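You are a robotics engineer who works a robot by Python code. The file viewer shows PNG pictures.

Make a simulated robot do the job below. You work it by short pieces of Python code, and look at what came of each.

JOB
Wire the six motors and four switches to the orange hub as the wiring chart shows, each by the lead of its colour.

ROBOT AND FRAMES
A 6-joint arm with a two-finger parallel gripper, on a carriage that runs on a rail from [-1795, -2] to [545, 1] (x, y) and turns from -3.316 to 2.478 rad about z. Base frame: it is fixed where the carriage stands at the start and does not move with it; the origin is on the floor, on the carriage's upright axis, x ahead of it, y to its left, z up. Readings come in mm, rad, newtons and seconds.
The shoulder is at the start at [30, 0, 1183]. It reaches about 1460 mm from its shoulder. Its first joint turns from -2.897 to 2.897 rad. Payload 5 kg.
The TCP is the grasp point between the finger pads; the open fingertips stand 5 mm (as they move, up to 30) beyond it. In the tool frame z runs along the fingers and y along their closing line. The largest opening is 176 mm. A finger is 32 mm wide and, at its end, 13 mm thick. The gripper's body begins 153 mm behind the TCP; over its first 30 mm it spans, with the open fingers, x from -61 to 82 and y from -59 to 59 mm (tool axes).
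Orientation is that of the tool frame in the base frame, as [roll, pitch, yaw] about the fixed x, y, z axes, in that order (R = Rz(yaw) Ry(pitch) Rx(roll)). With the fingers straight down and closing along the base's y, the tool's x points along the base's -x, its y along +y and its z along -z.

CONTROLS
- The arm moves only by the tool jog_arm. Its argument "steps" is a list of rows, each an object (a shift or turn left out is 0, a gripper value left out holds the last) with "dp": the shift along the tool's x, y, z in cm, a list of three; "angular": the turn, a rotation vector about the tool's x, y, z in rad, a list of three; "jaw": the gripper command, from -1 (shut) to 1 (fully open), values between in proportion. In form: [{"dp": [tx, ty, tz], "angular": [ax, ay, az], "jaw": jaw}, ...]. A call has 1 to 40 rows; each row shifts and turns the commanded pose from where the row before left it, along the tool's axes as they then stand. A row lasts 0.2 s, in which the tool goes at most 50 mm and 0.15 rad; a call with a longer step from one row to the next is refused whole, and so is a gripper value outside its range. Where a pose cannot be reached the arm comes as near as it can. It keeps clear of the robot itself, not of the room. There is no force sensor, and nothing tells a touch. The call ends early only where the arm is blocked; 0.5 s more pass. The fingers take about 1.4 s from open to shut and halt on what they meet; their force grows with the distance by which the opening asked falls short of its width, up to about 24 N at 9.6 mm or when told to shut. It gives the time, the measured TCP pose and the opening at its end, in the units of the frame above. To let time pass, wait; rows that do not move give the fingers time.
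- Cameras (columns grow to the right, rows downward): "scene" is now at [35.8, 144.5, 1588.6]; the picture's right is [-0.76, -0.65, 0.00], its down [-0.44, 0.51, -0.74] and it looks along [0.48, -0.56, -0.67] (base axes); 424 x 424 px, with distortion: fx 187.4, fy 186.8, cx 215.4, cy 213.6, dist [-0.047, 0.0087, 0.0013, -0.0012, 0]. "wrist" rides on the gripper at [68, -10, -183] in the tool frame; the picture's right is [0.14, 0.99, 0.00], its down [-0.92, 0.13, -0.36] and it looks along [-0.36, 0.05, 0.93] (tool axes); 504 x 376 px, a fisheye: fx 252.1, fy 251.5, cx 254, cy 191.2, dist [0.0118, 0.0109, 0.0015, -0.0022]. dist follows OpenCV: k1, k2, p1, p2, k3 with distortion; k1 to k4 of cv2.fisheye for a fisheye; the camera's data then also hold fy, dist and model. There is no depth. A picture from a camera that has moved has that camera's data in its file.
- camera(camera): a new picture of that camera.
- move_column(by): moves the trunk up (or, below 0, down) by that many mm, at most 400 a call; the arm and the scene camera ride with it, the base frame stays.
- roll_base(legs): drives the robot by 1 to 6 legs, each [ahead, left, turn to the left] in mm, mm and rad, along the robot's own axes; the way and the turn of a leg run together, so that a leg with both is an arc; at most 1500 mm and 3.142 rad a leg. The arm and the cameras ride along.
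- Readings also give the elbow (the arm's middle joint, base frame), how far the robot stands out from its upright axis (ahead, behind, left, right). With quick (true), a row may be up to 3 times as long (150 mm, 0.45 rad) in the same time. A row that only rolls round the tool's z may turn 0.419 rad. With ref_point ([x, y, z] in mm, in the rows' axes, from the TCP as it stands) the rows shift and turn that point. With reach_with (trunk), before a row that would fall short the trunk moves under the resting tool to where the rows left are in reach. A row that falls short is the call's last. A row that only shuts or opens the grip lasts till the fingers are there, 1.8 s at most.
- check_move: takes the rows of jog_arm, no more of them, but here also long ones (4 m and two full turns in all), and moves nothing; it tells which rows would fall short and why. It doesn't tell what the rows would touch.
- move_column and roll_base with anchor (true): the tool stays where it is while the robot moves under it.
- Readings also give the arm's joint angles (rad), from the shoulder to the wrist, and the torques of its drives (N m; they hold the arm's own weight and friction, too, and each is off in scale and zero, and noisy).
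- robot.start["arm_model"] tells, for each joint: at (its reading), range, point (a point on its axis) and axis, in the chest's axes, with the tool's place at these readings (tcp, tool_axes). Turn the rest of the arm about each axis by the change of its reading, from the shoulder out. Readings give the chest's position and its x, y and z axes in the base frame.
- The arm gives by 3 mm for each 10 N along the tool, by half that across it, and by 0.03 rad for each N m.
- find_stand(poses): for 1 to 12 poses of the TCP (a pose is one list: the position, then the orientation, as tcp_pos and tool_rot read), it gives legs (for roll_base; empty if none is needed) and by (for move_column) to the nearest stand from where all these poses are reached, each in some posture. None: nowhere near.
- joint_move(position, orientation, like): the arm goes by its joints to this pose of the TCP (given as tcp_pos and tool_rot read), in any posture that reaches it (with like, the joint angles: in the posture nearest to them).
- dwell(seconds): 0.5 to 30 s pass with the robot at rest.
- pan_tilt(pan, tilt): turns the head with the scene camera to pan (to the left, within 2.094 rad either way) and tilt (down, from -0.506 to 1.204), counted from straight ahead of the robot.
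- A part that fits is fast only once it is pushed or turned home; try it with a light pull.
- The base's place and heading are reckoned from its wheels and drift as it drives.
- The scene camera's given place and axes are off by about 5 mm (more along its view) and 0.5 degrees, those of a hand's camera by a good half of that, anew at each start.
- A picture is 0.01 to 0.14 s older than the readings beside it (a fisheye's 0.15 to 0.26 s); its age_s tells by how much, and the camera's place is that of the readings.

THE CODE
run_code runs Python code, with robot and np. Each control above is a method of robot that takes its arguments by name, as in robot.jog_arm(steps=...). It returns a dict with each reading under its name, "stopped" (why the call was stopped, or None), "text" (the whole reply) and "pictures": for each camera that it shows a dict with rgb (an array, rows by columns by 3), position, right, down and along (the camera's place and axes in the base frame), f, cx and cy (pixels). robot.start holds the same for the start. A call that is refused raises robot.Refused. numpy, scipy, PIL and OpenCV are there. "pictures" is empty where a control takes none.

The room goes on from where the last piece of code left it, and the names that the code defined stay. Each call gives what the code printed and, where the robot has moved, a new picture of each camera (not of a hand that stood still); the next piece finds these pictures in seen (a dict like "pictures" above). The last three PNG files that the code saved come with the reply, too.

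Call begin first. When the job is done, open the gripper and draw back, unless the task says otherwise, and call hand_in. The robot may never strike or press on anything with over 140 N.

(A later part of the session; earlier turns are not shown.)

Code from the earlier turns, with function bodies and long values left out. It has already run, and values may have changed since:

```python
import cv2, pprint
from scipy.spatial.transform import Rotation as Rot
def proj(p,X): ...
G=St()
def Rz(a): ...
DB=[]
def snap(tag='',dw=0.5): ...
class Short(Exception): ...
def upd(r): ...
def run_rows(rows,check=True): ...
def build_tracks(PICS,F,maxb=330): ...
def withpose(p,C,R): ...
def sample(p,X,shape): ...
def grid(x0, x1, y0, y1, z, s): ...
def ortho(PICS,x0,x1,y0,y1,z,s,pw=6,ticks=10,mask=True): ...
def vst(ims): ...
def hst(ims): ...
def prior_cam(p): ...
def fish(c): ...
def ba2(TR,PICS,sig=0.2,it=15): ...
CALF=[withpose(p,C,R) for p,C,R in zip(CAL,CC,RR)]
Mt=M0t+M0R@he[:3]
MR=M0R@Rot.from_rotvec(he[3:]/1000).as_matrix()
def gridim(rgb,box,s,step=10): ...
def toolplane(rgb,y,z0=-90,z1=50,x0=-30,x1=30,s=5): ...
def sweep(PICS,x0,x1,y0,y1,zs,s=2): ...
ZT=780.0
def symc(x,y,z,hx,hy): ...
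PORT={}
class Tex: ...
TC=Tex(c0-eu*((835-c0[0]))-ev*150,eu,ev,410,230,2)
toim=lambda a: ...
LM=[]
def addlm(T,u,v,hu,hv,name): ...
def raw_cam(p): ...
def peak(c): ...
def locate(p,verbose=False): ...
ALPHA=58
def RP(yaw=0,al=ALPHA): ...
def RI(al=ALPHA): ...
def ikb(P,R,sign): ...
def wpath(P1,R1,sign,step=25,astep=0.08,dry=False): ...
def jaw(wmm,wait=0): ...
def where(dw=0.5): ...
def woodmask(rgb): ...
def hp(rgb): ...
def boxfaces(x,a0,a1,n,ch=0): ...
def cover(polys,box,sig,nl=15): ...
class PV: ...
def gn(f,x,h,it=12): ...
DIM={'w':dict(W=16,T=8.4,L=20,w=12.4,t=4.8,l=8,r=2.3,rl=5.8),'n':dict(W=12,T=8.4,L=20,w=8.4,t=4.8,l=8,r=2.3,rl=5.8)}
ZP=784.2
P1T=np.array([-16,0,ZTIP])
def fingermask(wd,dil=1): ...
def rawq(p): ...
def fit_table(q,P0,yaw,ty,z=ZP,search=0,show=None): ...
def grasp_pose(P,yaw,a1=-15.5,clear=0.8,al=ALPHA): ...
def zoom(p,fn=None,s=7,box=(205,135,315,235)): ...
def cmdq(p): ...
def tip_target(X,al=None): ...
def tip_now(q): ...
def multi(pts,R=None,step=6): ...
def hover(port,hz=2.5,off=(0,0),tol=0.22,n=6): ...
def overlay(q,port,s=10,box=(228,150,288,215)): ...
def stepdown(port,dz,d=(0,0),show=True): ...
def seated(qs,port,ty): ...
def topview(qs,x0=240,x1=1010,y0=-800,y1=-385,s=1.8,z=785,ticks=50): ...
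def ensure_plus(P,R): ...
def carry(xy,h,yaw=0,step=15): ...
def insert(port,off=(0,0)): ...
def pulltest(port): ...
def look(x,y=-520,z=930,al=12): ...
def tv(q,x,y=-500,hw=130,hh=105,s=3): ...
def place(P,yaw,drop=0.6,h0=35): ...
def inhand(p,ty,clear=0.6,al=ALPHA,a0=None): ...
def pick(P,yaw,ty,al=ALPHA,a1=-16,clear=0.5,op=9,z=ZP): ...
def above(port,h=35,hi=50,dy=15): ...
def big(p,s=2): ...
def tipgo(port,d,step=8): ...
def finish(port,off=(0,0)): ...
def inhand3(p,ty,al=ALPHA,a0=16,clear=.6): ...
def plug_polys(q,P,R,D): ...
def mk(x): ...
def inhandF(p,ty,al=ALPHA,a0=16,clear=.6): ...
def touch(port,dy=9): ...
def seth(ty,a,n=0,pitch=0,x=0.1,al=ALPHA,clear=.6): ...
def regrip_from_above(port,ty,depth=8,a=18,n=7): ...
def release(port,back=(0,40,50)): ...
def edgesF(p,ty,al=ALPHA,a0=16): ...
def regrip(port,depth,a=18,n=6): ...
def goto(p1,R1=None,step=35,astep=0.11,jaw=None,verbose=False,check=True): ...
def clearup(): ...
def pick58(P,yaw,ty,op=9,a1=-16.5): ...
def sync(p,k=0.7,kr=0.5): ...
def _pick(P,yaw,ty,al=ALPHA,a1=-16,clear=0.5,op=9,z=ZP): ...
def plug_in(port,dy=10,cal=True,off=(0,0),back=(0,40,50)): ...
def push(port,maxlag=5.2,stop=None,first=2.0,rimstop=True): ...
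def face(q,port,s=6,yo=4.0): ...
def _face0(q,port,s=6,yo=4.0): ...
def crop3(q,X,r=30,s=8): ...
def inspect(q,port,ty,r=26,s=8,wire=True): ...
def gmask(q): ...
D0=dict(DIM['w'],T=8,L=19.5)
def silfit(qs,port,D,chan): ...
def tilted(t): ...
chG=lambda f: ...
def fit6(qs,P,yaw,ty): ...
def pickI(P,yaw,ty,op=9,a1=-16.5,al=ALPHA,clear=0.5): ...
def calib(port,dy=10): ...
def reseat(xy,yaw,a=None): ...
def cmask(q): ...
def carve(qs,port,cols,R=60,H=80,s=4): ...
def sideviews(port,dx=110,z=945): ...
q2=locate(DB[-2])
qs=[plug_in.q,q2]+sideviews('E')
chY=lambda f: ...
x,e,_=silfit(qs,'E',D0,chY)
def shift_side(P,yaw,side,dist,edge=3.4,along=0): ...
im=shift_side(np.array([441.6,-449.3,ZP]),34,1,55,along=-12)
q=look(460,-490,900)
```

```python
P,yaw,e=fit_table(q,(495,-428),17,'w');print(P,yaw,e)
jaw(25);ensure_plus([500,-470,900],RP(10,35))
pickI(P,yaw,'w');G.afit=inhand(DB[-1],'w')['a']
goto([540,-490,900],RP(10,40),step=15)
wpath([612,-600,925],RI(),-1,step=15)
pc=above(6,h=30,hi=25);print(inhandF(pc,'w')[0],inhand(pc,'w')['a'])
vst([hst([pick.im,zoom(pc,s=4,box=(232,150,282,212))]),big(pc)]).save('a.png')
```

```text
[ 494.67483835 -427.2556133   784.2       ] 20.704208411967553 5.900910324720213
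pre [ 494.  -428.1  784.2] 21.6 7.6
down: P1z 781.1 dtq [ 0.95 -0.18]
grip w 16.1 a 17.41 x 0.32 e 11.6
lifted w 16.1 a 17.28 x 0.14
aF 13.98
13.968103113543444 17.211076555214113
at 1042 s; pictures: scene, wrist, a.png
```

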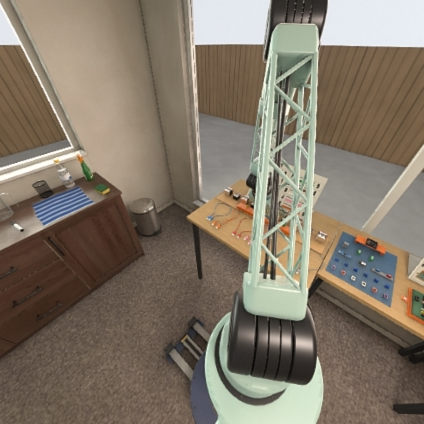

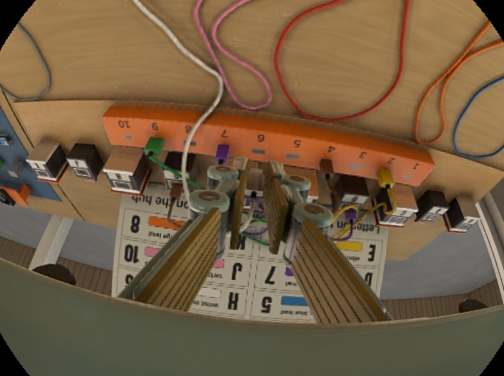

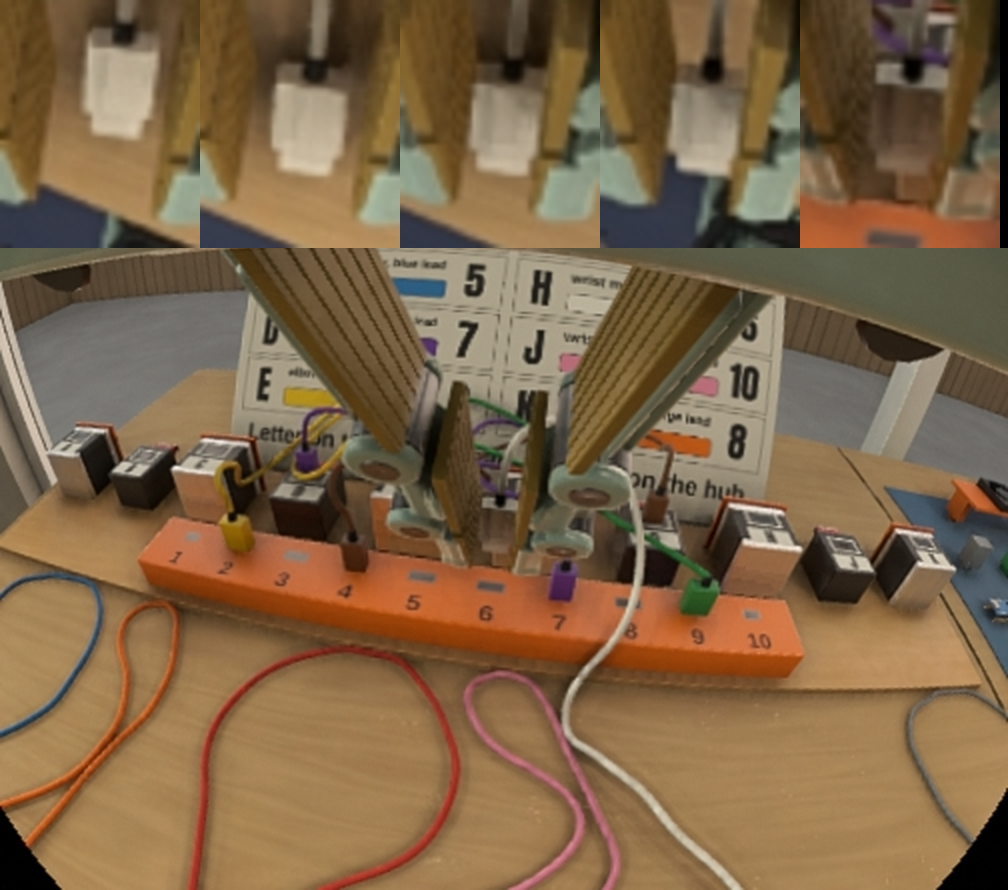

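```python
def rearF(p,ty,al=ALPHA,a0=16.5,clear=.6):
    R=RP(0,al);TP=np.array([0,0,ZT+clear])-R@P1T
    q=withpose(p,TP+R@Mt,R@MR);D=DIM[ty]
    xs=np.linspace(3.3,D['W']/2-1,5);aa=np.arange(-25,-14,.1)
    X=np.array([[x,a0+a,ZP+D['T']/2] for a in aa for x in xs]);uv=proj(q,X).astype(np.float32)
    pr=cv2.remap(p['rgb'].astype(np.float32),uv[:,0].reshape(len(aa),-1),uv[:,1].reshape(len(aa),-1),cv2.INTER_CUBIC).mean(1).sum(1)
    g=-np.gradient(cv2.GaussianBlur(pr[:,None],(1,0),0,sigmaY=4)[:,0])
    m=(aa>-22)&(aa<-17);i=np.argmax(g*m);w_=np.maximum(g-g[i]*.6,0)*(abs(aa-aa[i])<1.4)
    return a0+(aa*w_).sum()/w_.sum()
for i,p in enumerate(DB):
    if 11<p['w']<17 and Rot.from_matrix(p['cR']@RI().T).magnitude()<.012 and i>165:
        for k,X in PORT.items():
            d=p['cp']-X
            if abs(d[0])<4 and 30<d[1]<42 and 48<d[2]<58:
                ty='w' if p['w']>14 else 'n';print(i,k,round(inhandF(p,ty)[0],2),round(rearF(p,ty),2))
print(rearF(pc,'w'))
```

```text
204 G 15.73 -3.86
253 9 16.16 -3.25
284 F 16.46 -2.82
347 2 15.61 -2.98
-2.7621589237963278
at 1042 s; pictures: none, as the robot has not moved
```

```python
def calib(port,dy=10):
    ty=G.h['ty'];al=G.al;q=where();aR=rearF(q,ty,al,G.aF)+19.3
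    aF=aR if G.white else inhandF(q,ty,al,G.aF)[0];print('aF %.2f (at pick %.2f, by rear %.2f)'%(aF,G.aF,aR))
    if abs(aF-G.aF)>1.5: raise Short('plug moved in hand')
    if abs(aF-G.aF)>0.5: aF=G.aF
    seth(ty,aF,al=al);tipgo(port,(0,dy,12));q=where();G.bias=tip_now(q)-(G.p+G.R@(G.h['P']+G.h['R']@[0,8,0]))
    z0=touch(port,dy);n=-z0*np.tan(np.radians(104-al));pitch=np.degrees(max(0,n-0.8)/20)
    print('n %.2f pitch %.1f'%(n,pitch))
    if n>3.5 or n<-1.6:
        zoom(DB[-1],'a.png',s=6);raise Short('odd touch')
    seth(ty,aF+z0,n,pitch,al=al)
G.white=True;G.aF=16.6
im=plug_in(6)
q=look(480,-520,950);sync(DB[-1]);vst([im,tv(q,480,-550,130,130,2.5)]).save('a.png')
```

```text
aF 16.52 (at pick 16.60, by rear 16.52)
touch [(1.66, 0.6, -1.92), (0.24, 0.5, -2.08), (0.17, 1.9, -1.2)]
n -0.17 pitch 0.0
hover 6 err [-0.87 -0.15  0.19] n 27 res 0.12 [ 5.  1. -1.]
hover 6 err [0.13 0.44 0.79] n 26 res 0.11 [ 5.  1. -1.]
hover 6 err [-0.32 -0.4  -0.3 ] n 26 res 0.1 [ 5.  1. -1.]
hover 6 err [ 0.09 -0.46 -0.46] n 27 res 0.12 [ 5.  1. -1.]
hover 6 err [-0.03 -0.02  0.44] n 27 res 0.1 [ 5.  1. -1.]
depth/lag 0.7/-0.3 -0.8/-0.1 -1.8/0.5 -2.0/1.8 -3.0/2.5 -3.9/3.1 -6.5/2.1 -7.9/2.3 -8.0/3.8 -8.1/5.3 tip [-0.  -0.2 -8.1] n 27 face (-0.36, 19.23) P2 -0.6
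ok depth -8.12
released: face (-0.27, 19.26) (0.12, 19.1)
at 1084 s; pictures: scene, wrist, a.png
```

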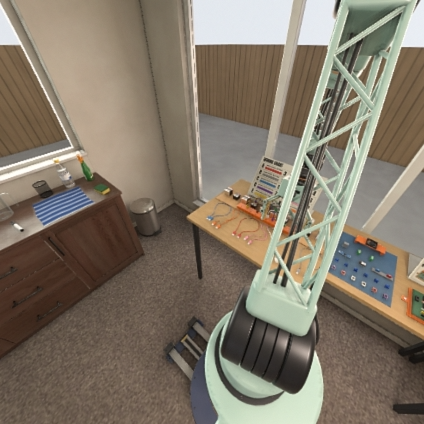

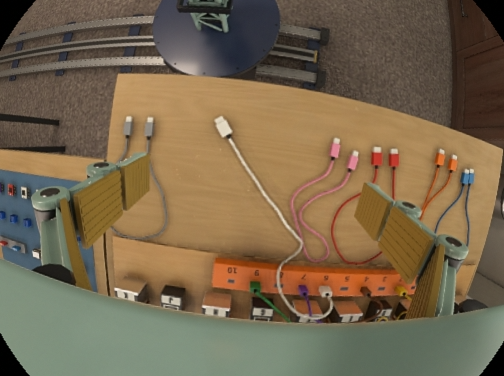

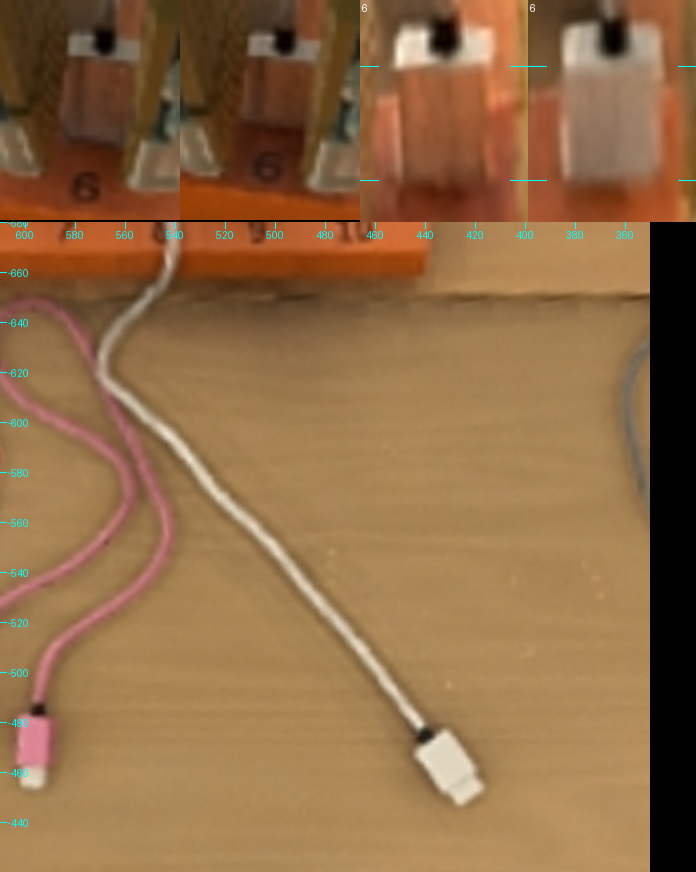

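```python
def to_device(port,mid,hz=45):
    wpath(mid,RI(G.al),-1,step=15);pa=snap()
    T,R=tip_target(PORT[port]+[0,0,hz])
    goto(T+[0,-50,150],R,step=15);goto(T+[0,-40,60],R,step=12);pb=snap();goto(T+[0,0,10],R,step=10);G.pc=where()
    return vst([hst([pick.im,zoom(G.pc,s=4,box=(232,150,282,212))]),big(G.pc)])
P,yaw,e=fit_table(q,(426,-456),33,'w');print(P,yaw,e)
jaw(25);ensure_plus([450,-480,900],RP(20,35))
pickI(P,yaw,'w');print(inhand(DB[-1],'w')['a']);G.aF=inhand(DB[-1],'w')['a']-0.7;seth('w',G.aF)
goto([470,-510,980],RP(10,35),step=15)
to_device('H',[490,-670,1100]).save('a.png')
```

```text
[ 426.35840713 -456.56106916  784.2       ] 35.294766979470076 6.02580855229297
pre [ 426.2 -456.6  784.2] 35.7 7.5
down: P1z 780.8 dtq [0.79 0.12]
grip w 15.9 a 16.31 x 0.36 e 9.2
lifted w 15.9 a 16.66 x 0.23
aF 19.12
16.6631119913569
at 1110 s; pictures: scene, wrist, a.png
```

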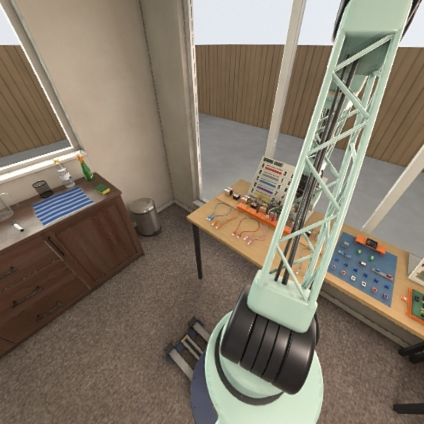

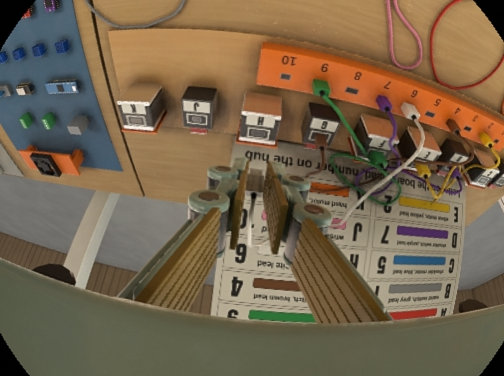

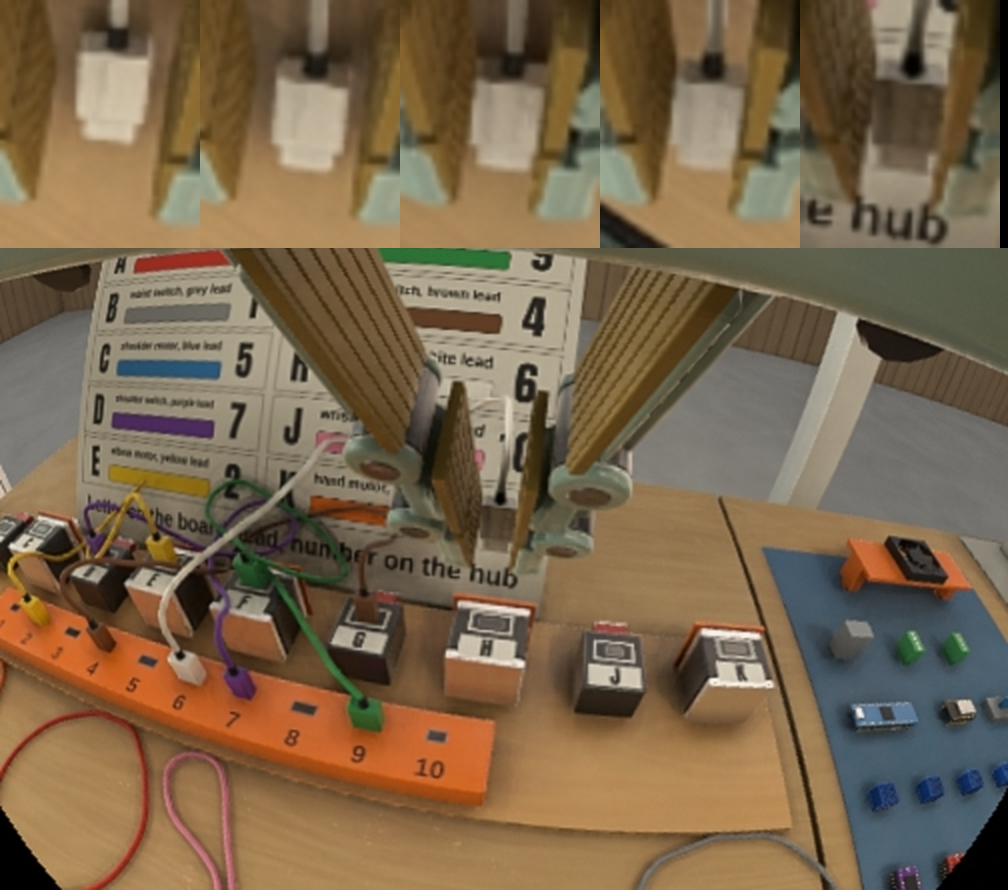

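```python
im=plug_in('H');G.white=False;ov=big(plug_in.q,1.6)
clearup();q=look(600,-500,930);sync(DB[-1]);vst([im,ov,tv(q,620,-530,130,125,2.5)]).save('a.png')
```

```text
aF 15.22 (at pick 15.96, by rear 15.22)
touch [(1.83, 0.7, -1.91), (0.39, 0.7, -2.23), (-0.22, 1.5, -1.67), (-0.34, 2.8, -0.25)]
n 0.35 pitch 0.0
hover H err [ 0.46 -0.09  0.49] n 31 res 0.11 [-1.  1.  3.]
hover H err [-0.45 -0.17  0.56] n 29 res 0.12 [-1.  1.  3.]
hover H err [-0.05  0.38 -0.29] n 30 res 0.13 [-1.  1.  3.]
hover H err [-0.01  0.46  0.07] n 31 res 0.14 [-1.  1.  3.]
hover H err [ 0.29 -0.54  0.28] n 30 res 0.12 [-1.  1.  3.]
hover H err [ 0.12 -0.4   0.03] n 28 res 0.12 [-1.  1.  3.]
depth/lag 0.5/0.0 -0.9/0.2 -1.6/1.1 -2.4/1.9 -3.1/2.8 -3.8/3.7 -6.6/2.5 -7.9/2.7 -8.1/4.2 -8.1/5.8 tip [ 0.1 -0.3 -8.1] n 29 face (1.09, 19.76) P2 -1.7
ok depth -8.06
released: face (-1.37, 19.73) (0.95, 18.88)
at 1153 s; pictures: scene, wrist, a.png
```

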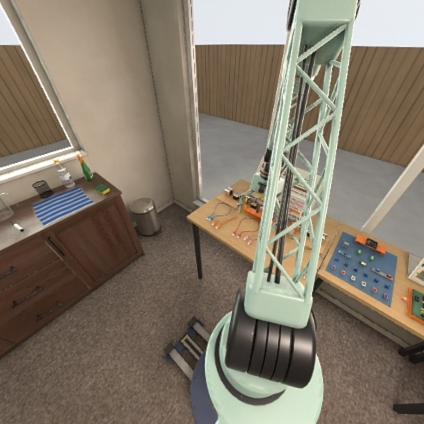

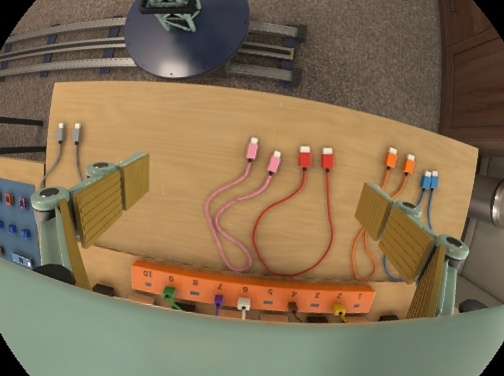

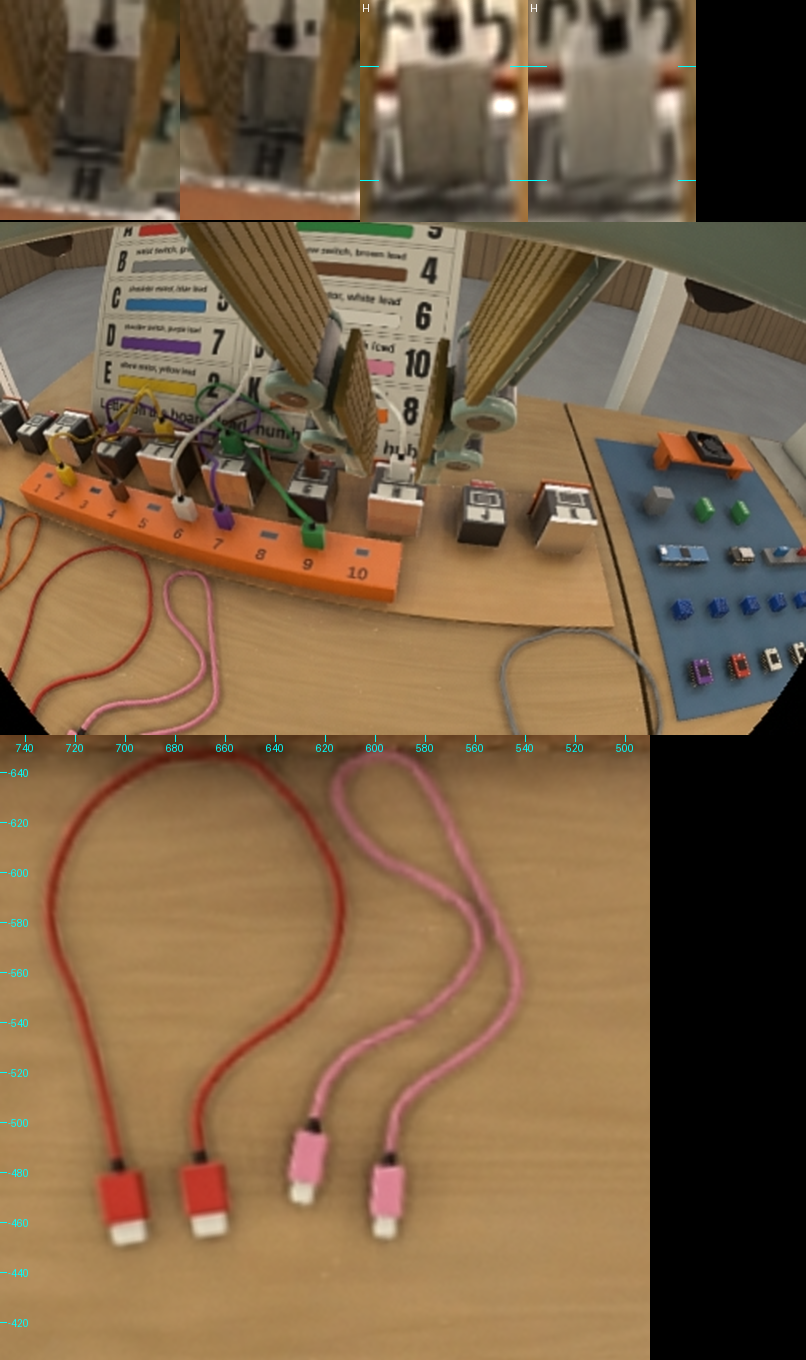

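```python
hover.__defaults__=(2.5,(0,0),0.33,6)
def to_hub(port,via,yaw_mid=0):
    goto(via,RP(yaw_mid,40),step=15)
    wpath([PORT[port][0],-605,925],RI(G.al),-1,step=15)
    pc=above(port,h=30,hi=25)
    return vst([hst([pick.im,zoom(pc,s=4,box=(232,150,282,212))]),big(pc)])
P,yaw,e=fit_table(q,(596,-463),-2,'n');print(P,yaw,e)
jaw(20);ensure_plus([596,-480,900],RP(0,35))
pickI(P,yaw,'n',op=8,al=56,a1=-17)
to_hub(10,[550,-510,900]).save('a.png')
```

```text
[ 596.08082368 -462.5537543   784.2       ] -3.993626709806642 6.306109683083388
pre [ 596.1 -463.3  784.2] -3.9 7.0
down: P1z 779.9 dtq [-0.6  -0.29]
grip w 12.3 a 17.6 x 0.52 e 11.3
lifted w 12.3 a 17.81 x 0.12
aF 17.63
at 1174 s; pictures: scene, wrist, a.png
```

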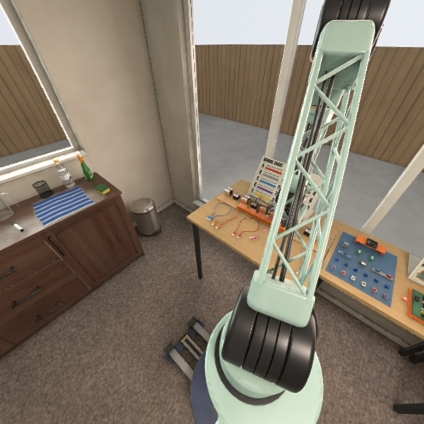

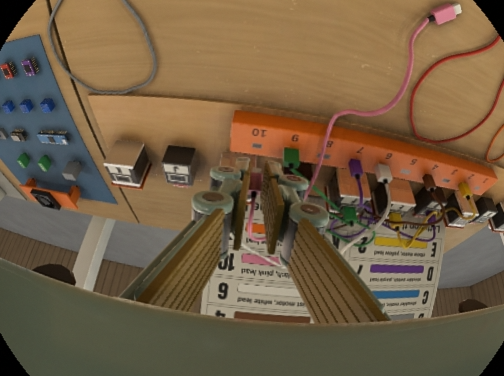

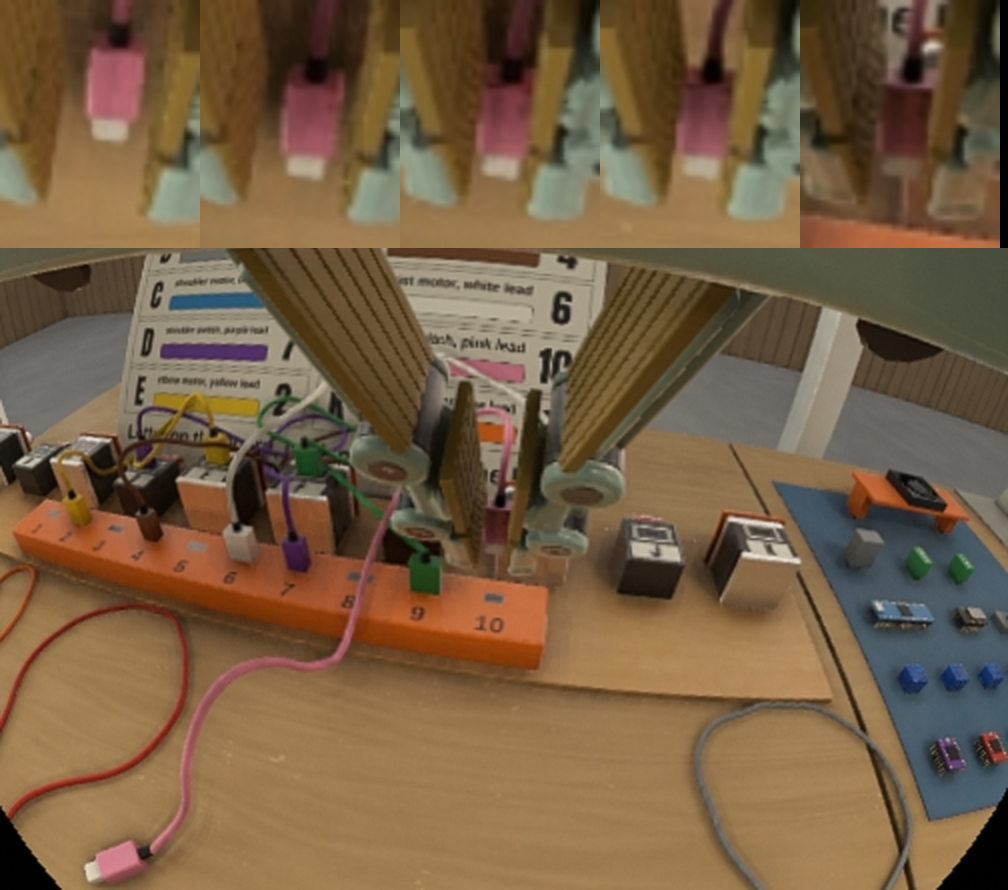

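```python
im=plug_in(10)
q=look(580,-510,940);sync(DB[-1]);vst([im,tv(q,600,-550,130,110,2.5)]).save('a.png')
```

```text
aF 17.70 (at pick 17.63, by rear 16.96)
touch [(1.01, -0.1, -2.24), (-0.4, -0.1, -2.26), (-0.77, 0.9, -1.57), (-0.87, 2.2, -0.45)]
n 0.96 pitch 0.5
hover 10 err [-0.28  0.39 -1.02] n 14 res 0.16 [-4.  4.  1.]
hover 10 err [0.26 0.46 0.45] n 12 res 0.16 [-5.  4.  1.]
hover 10 err [-0.38  0.15 -0.05] n 12 res 0.2 [-4.  4.  1.]
depth/lag 0.3/-0.1 -0.3/0.8 -1.5/1.2 -2.3/2.0 -3.3/2.7 -3.8/3.8 -5.9/3.2 -7.0/3.8 -8.0/4.4 -8.1/5.9 tip [-0.1 -0.2 -8.1] n 9 face (2.17, 19.55) P2 -1.5
ok depth -8.07
released: face (0.01, 19.39) (-0.21, 19.32)
at 1212 s; pictures: scene, wrist, a.png
```

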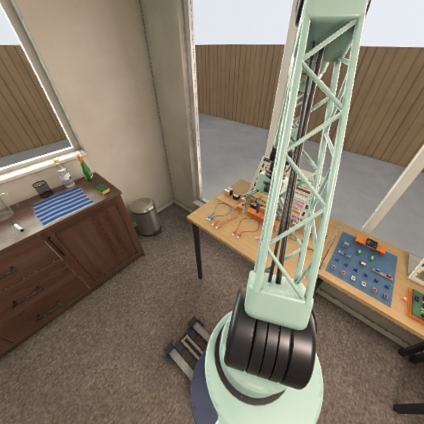

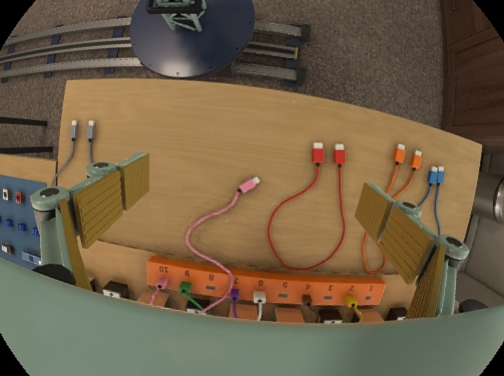

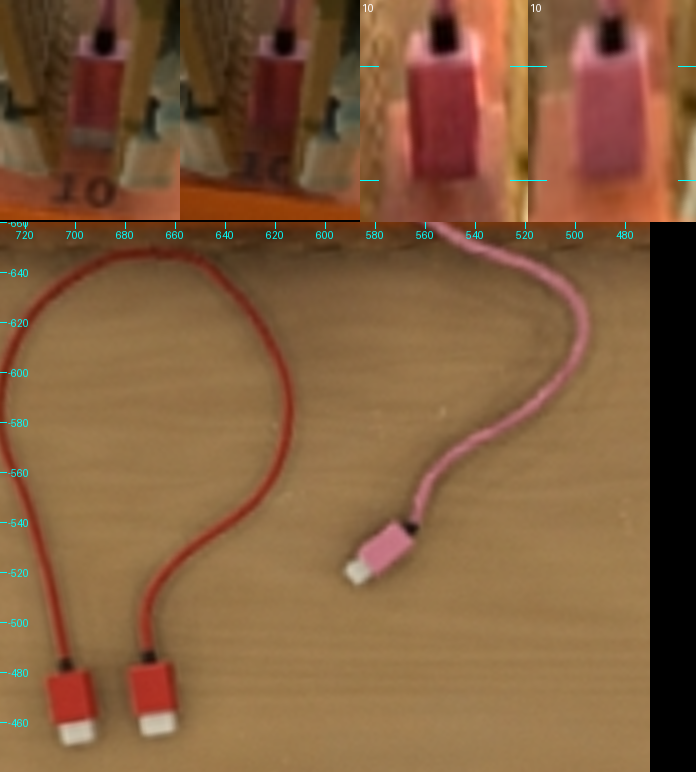

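```python
n0=len(LM)
for v in (54,142,232,322):
    for u in list(range(105,310,42))+list(range(515,722,42)): addlm(TC,u,v+(2 if u>400 else 0),10,6,'cx')
for u in range(86,790,72): addlm(TC,u,420,10,8,'ct2')
for v in (121,210,299,383): addlm(TC,408,v,12,9,'cc')
TM=Tex([250,-900,780.5],[-1,0,0],[0,1,0],260,390,2,PICS=[CALF[i] for i in (4,5,6,7,15,21,22)])
toim(TM.im).save('b.png')
print(n0,len(LM),locate(DB[-6],True)['n'])
P,yaw,e=fit_table(q,(584,-522),-50,'n');print(P,yaw,e)
jaw(21);ensure_plus([560,-520,900],RP(-35,35))
pickI(P,yaw,'n',op=9,al=56,a1=-17)
goto([530,-540,980],RP(-15,35),step=15)
to_device('J',[410,-670,1100]).save('a.png')
```

```text
loc n 20 res 0.1 dx [-0.2 -0.9 -0.1 -0.5 -0.7 -0.9] TP [ 468.6  -658.23  840.28]
80 134 20
[ 583.88203134 -523.05622753  784.2       ] -49.54705370680849 7.741332189261307
pre [ 583.7 -523.3  784.2] -49.8 8.3
down: P1z 780.5 dtq [-0.5   0.05]
grip w 11.8 a 16.32 x 0.36 e 10.1
lifted w 11.8 a 15.76 x -0.21
aF 15.9
at 1240 s; pictures: scene, wrist, b.png, a.png
```

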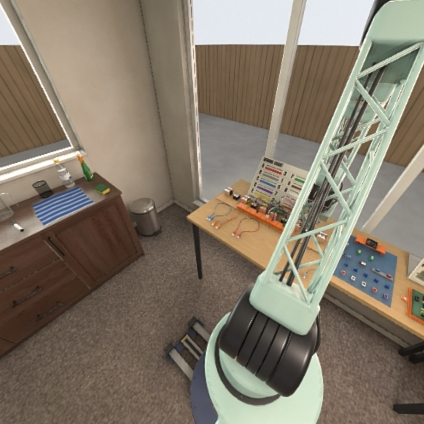

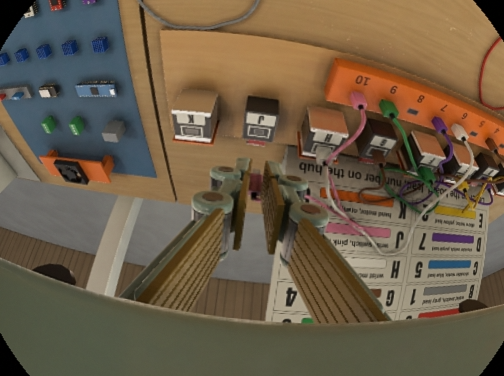

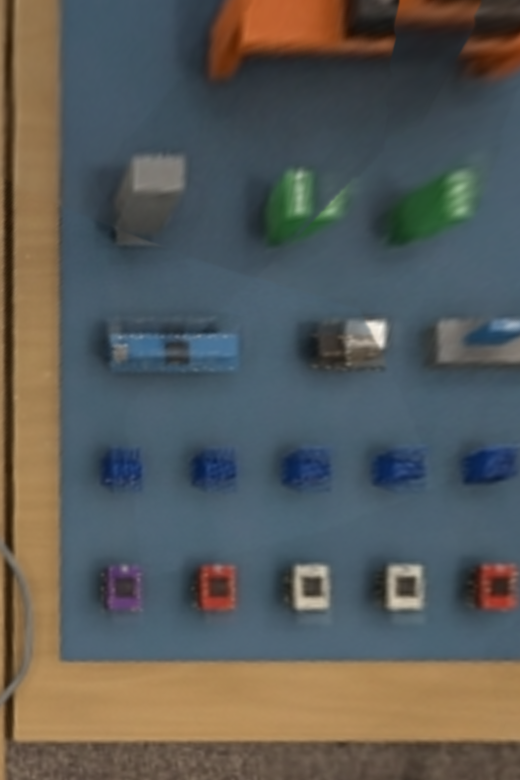

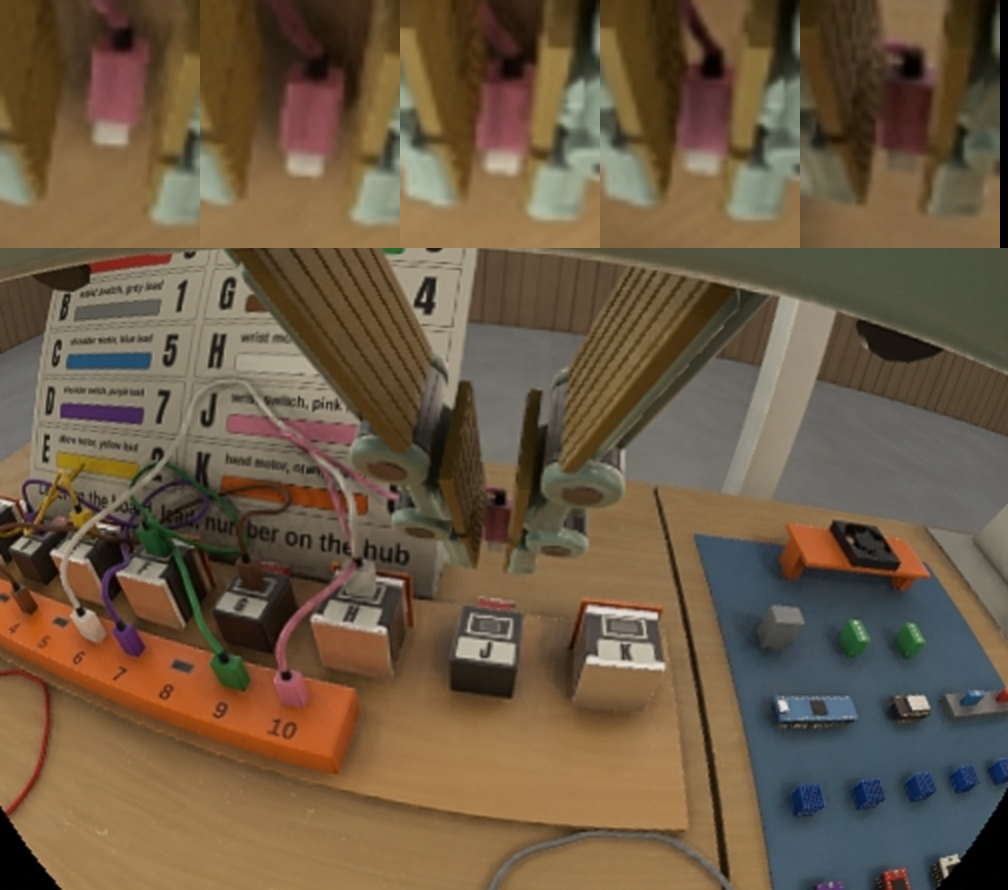

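```python
im=plug_in('J');ov=big(plug_in.q,1.6)
clearup();goto([560,-620,1000],step=25);q=look(860,-490,920);sync(DB[-1]);vst([im,ov,tv(q,860,-530,120,125,2.5)]).save('a.png')
```

```text
aF 16.24 (at pick 15.90, by rear 15.84)
touch [(1.22, 0.1, -2.1), (0.24, 0.5, -2.0), (-0.59, 1.1, -1.58), (-0.59, 2.5, -0.53)]
n 0.65 pitch 0.0
hover J err [-0.42  0.54  0.1 ] n 34 res 0.12 [-2. -4.  3.]
hover J err [ 0.18 -0.15 -0.04] n 33 res 0.09 [-2. -4.  3.]
depth/lag 0.5/0.1 -0.8/0.4 -1.5/1.2 -2.6/1.7 -3.2/2.7 -4.0/3.5 -6.7/2.4 -7.8/3.0 -7.8/4.6 -7.8/6.1 tip [-0.2 -0.1 -7.8] n 29 face (-1.86, 19.06) P2 -2.3
ok depth -7.8
regrip err [-0.47  0.15  0.14] (-1.39, 19.17) w 11.7
depth/lag -7.4/1.5 -7.4/3.1 -7.6/4.5 -7.8/6.0 tip [-0.1 -0.  -7.8] n 29 face (-1.39, 18.83) P2 1.1
ok depth -7.79
released: face (-1.22, 19.36) (-1.28, 18.91)
at 1293 s; pictures: scene, wrist, a.png
```

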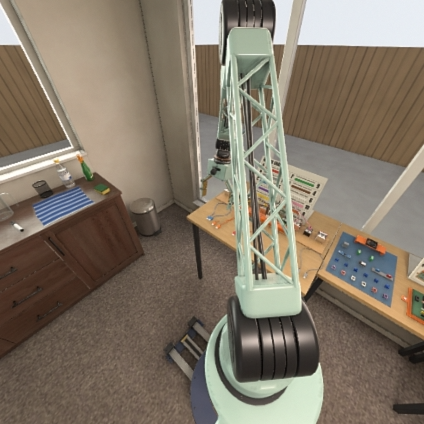

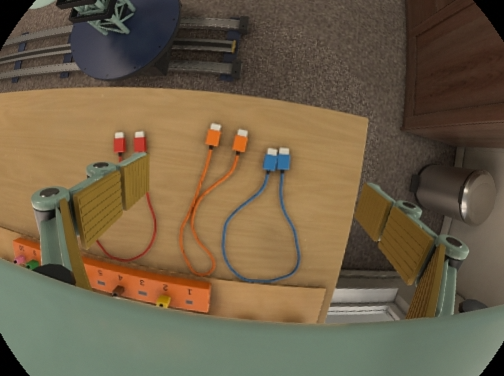

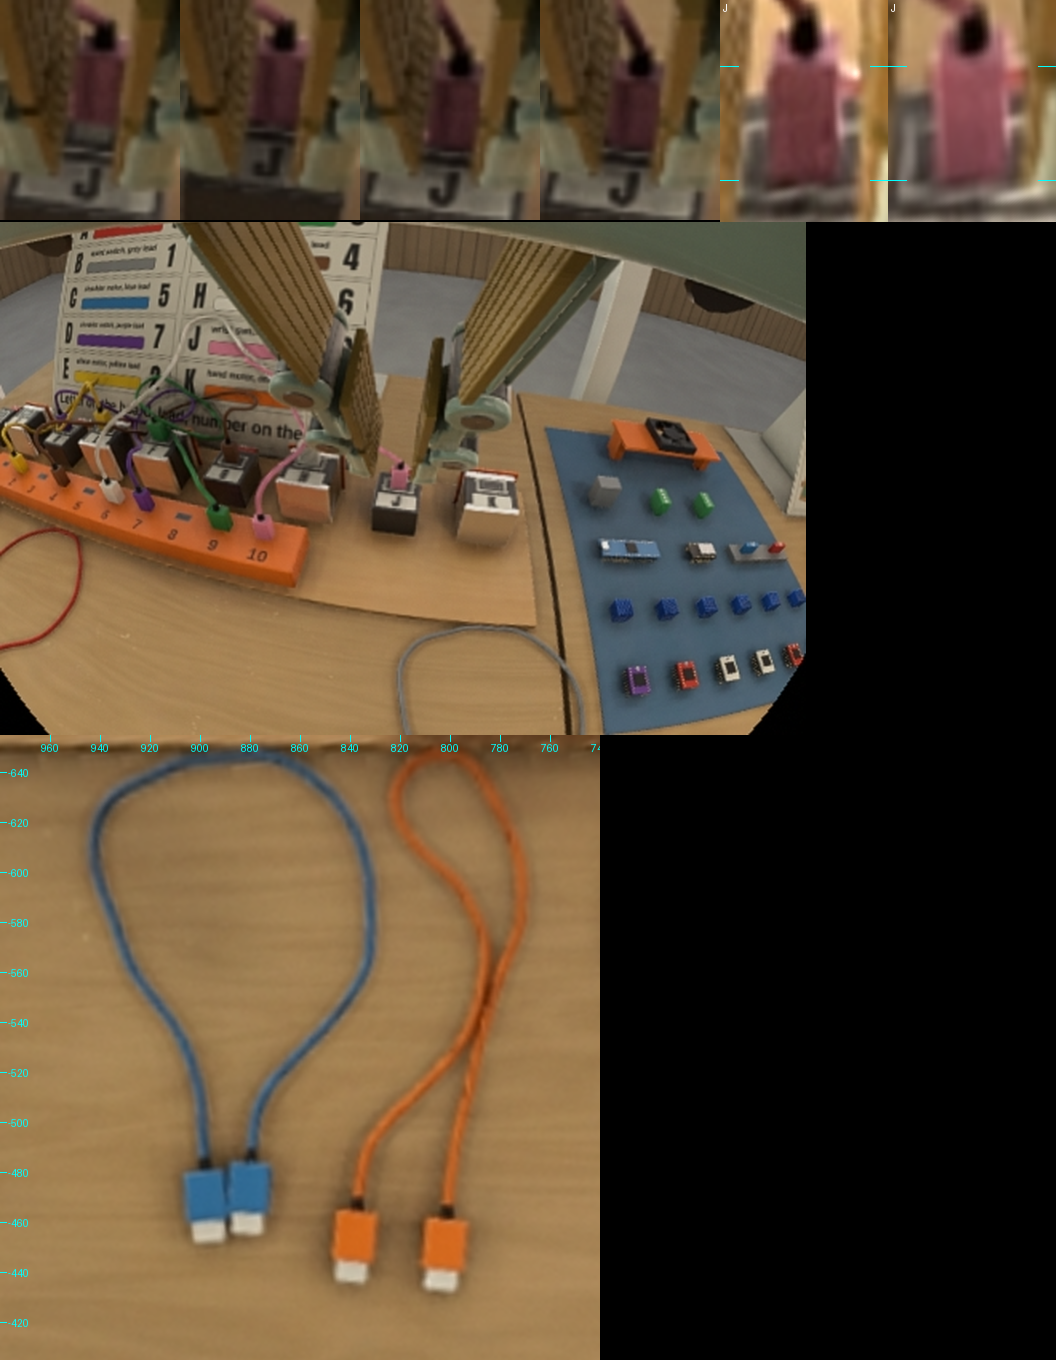

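```python
P,yaw,e=fit_table(q,(803,-442),-2,'w');print(P,yaw,e)
pick(P,yaw,'w',al=10,a1=-19,op=7)
carry((795,-450),130,0);carry((640,-470),150,25);carry((520,-450),80,40);place((510,-445),40)
q=look(720,-510,960);sync(DB[-1]);tv(q,700,-530,230,135,2.2).save('a.png')
```

```text
[ 803.42349817 -441.36007668  784.2       ] -5.161382283876839 6.227922949563213
pre [ 802.9 -441.5  784.2] -5.8 8.9
down: P1z 781.9 dtq [-1.19 -0.18]
grip w 15.8 a 18.86 x 0.24 e 11.0
lifted w 15.8 a 18.97 x 0.08
at 1320 s; pictures: scene, wrist, a.png
```

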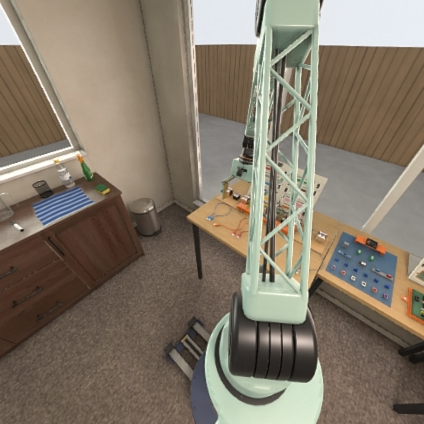

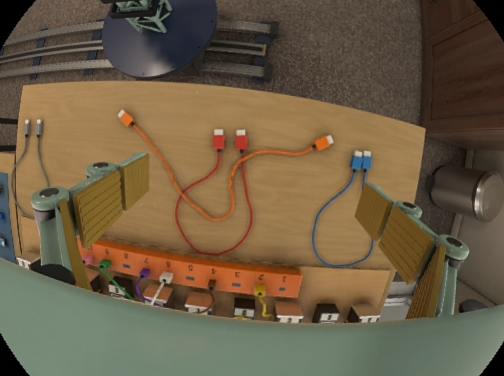

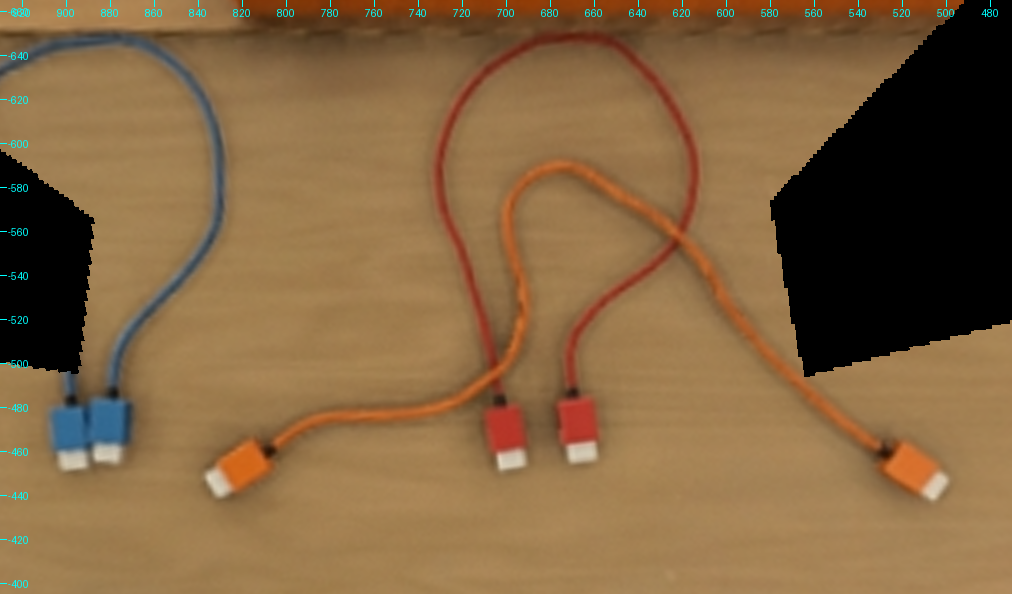

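```python
P,yaw,e=fit_table(q,(828,-448),-56,'w');print(P,yaw,e)
jaw(25);ensure_plus([800,-470,900],RP(-40,35))
pickI(P,yaw,'w')
goto([760,-520,940],RP(-30,40),step=15)
im=to_hub(8,[660,-560,960]);im.save('a.png')
```

```text
[ 827.19652289 -448.50154527  784.2       ] -56.88279637178993 6.078548252564135
pre [ 827.7 -448.4  784.2] -56.1 6.9
down: P1z 780.2 dtq [0.53 0.04]
grip w 15.9 a 17.12 x 0.33 e 7.9
lifted w 15.9 a 17.22 x 0.1
aF 16.85
at 1346 s; pictures: scene, wrist, a.png
```

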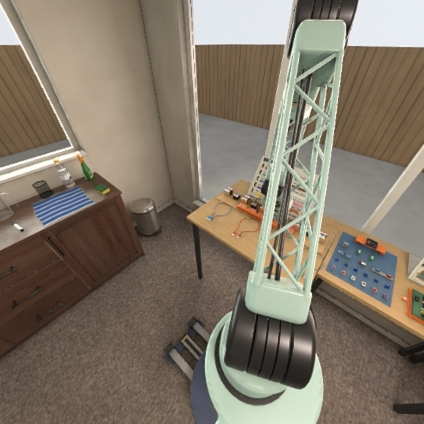

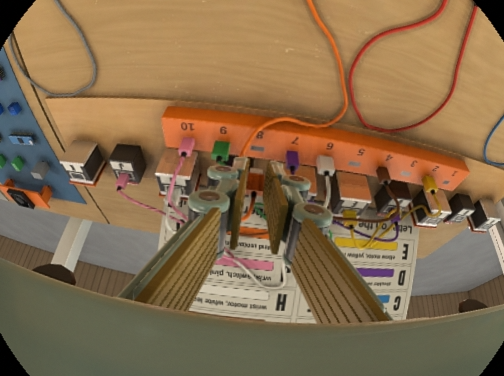

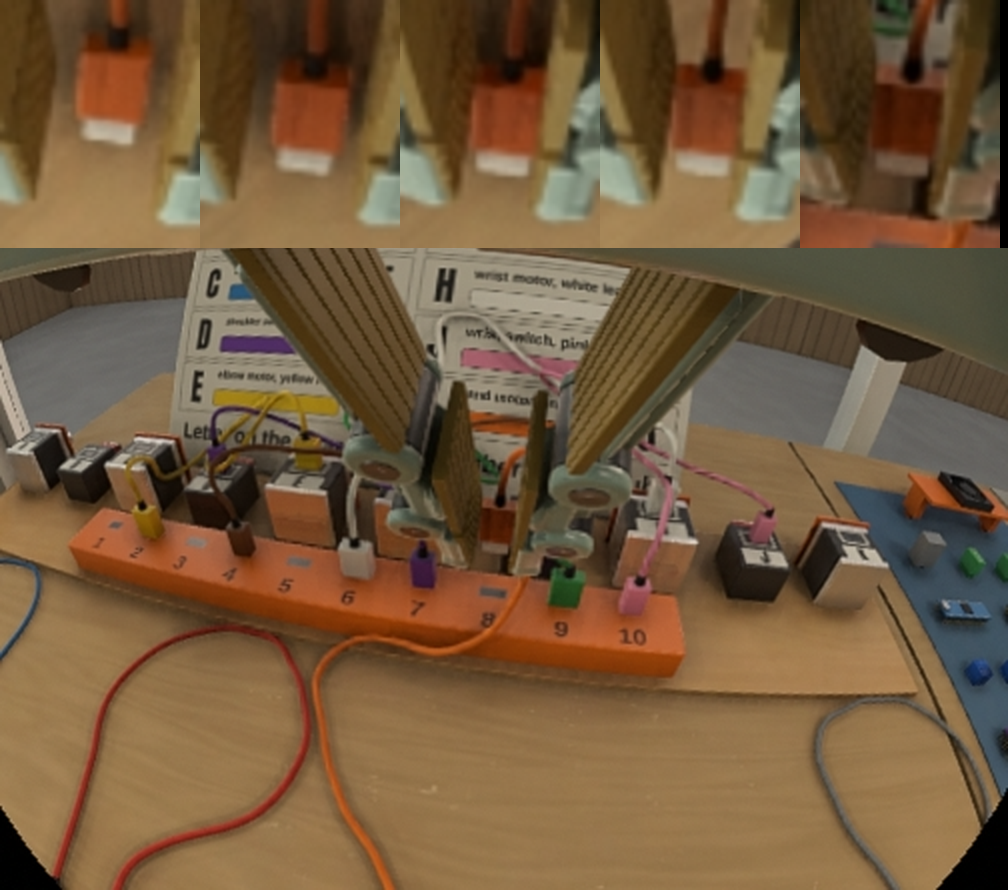

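```python
regrip.__defaults__=(19.5,8)
q=where();G.bias=tip_now(q)-(G.p+G.R@(G.h['P']+G.h['R']@[0,8,0]))
tipgo(8,(0,8,16));pa=where();tipgo(8,(0,10,8));pb=where()
hst([zoom(p,s=4,box=(190,105,320,215)) for p in(pa,pb)]).save('a.png')
```

```text
at 1349 s; pictures: scene, wrist, a.png
```

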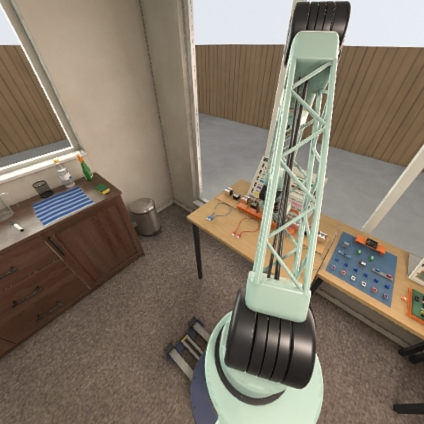

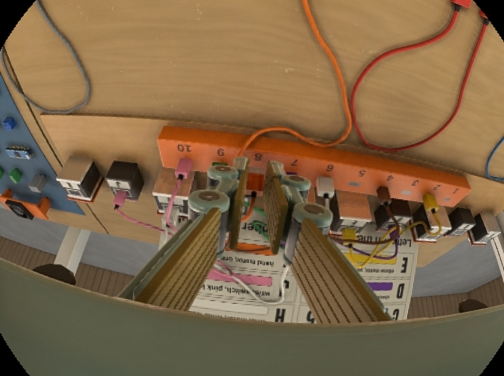

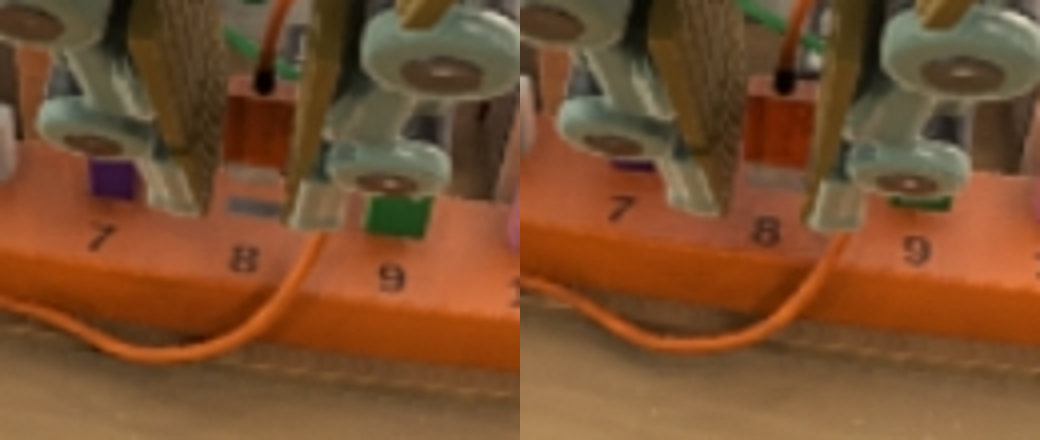

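```python
im=plug_in(8)
q=look(520,-510,940);sync(DB[-1]);vst([im,tv(q,540,-540,130,125,2.5)]).save('a.png')
```

```text
aF 17.01 (at pick 16.85, by rear 16.52)
touch [(1.62, 0.5, -2.14), (0.59, 0.9, -2.1), (-0.34, 1.4, -1.52), (-0.36, 2.7, -0.98)]
n 0.38 pitch 0.0
hover 8 err [-0.15 -0.63  0.24] n 30 res 0.12 [-4. -2.  3.]
hover 8 err [0.38 0.09 0.31] n 30 res 0.14 [-3. -2.  3.]
depth/lag 0.8/-0.0 -0.6/0.1 -1.6/0.8 -2.6/1.4 -3.0/2.6 -3.8/3.4 -5.9/2.8 -6.7/3.7 -7.1/4.9 -7.5/6.1 -7.8/7.4 tip [ 0.  -0.1 -7.8] n 30 face (0.78, 19.54) P2 -0.5
ok depth -7.84
released: face (1.37, 19.69) (1.42, 19.84)
at 1383 s; pictures: scene, wrist, a.png
```

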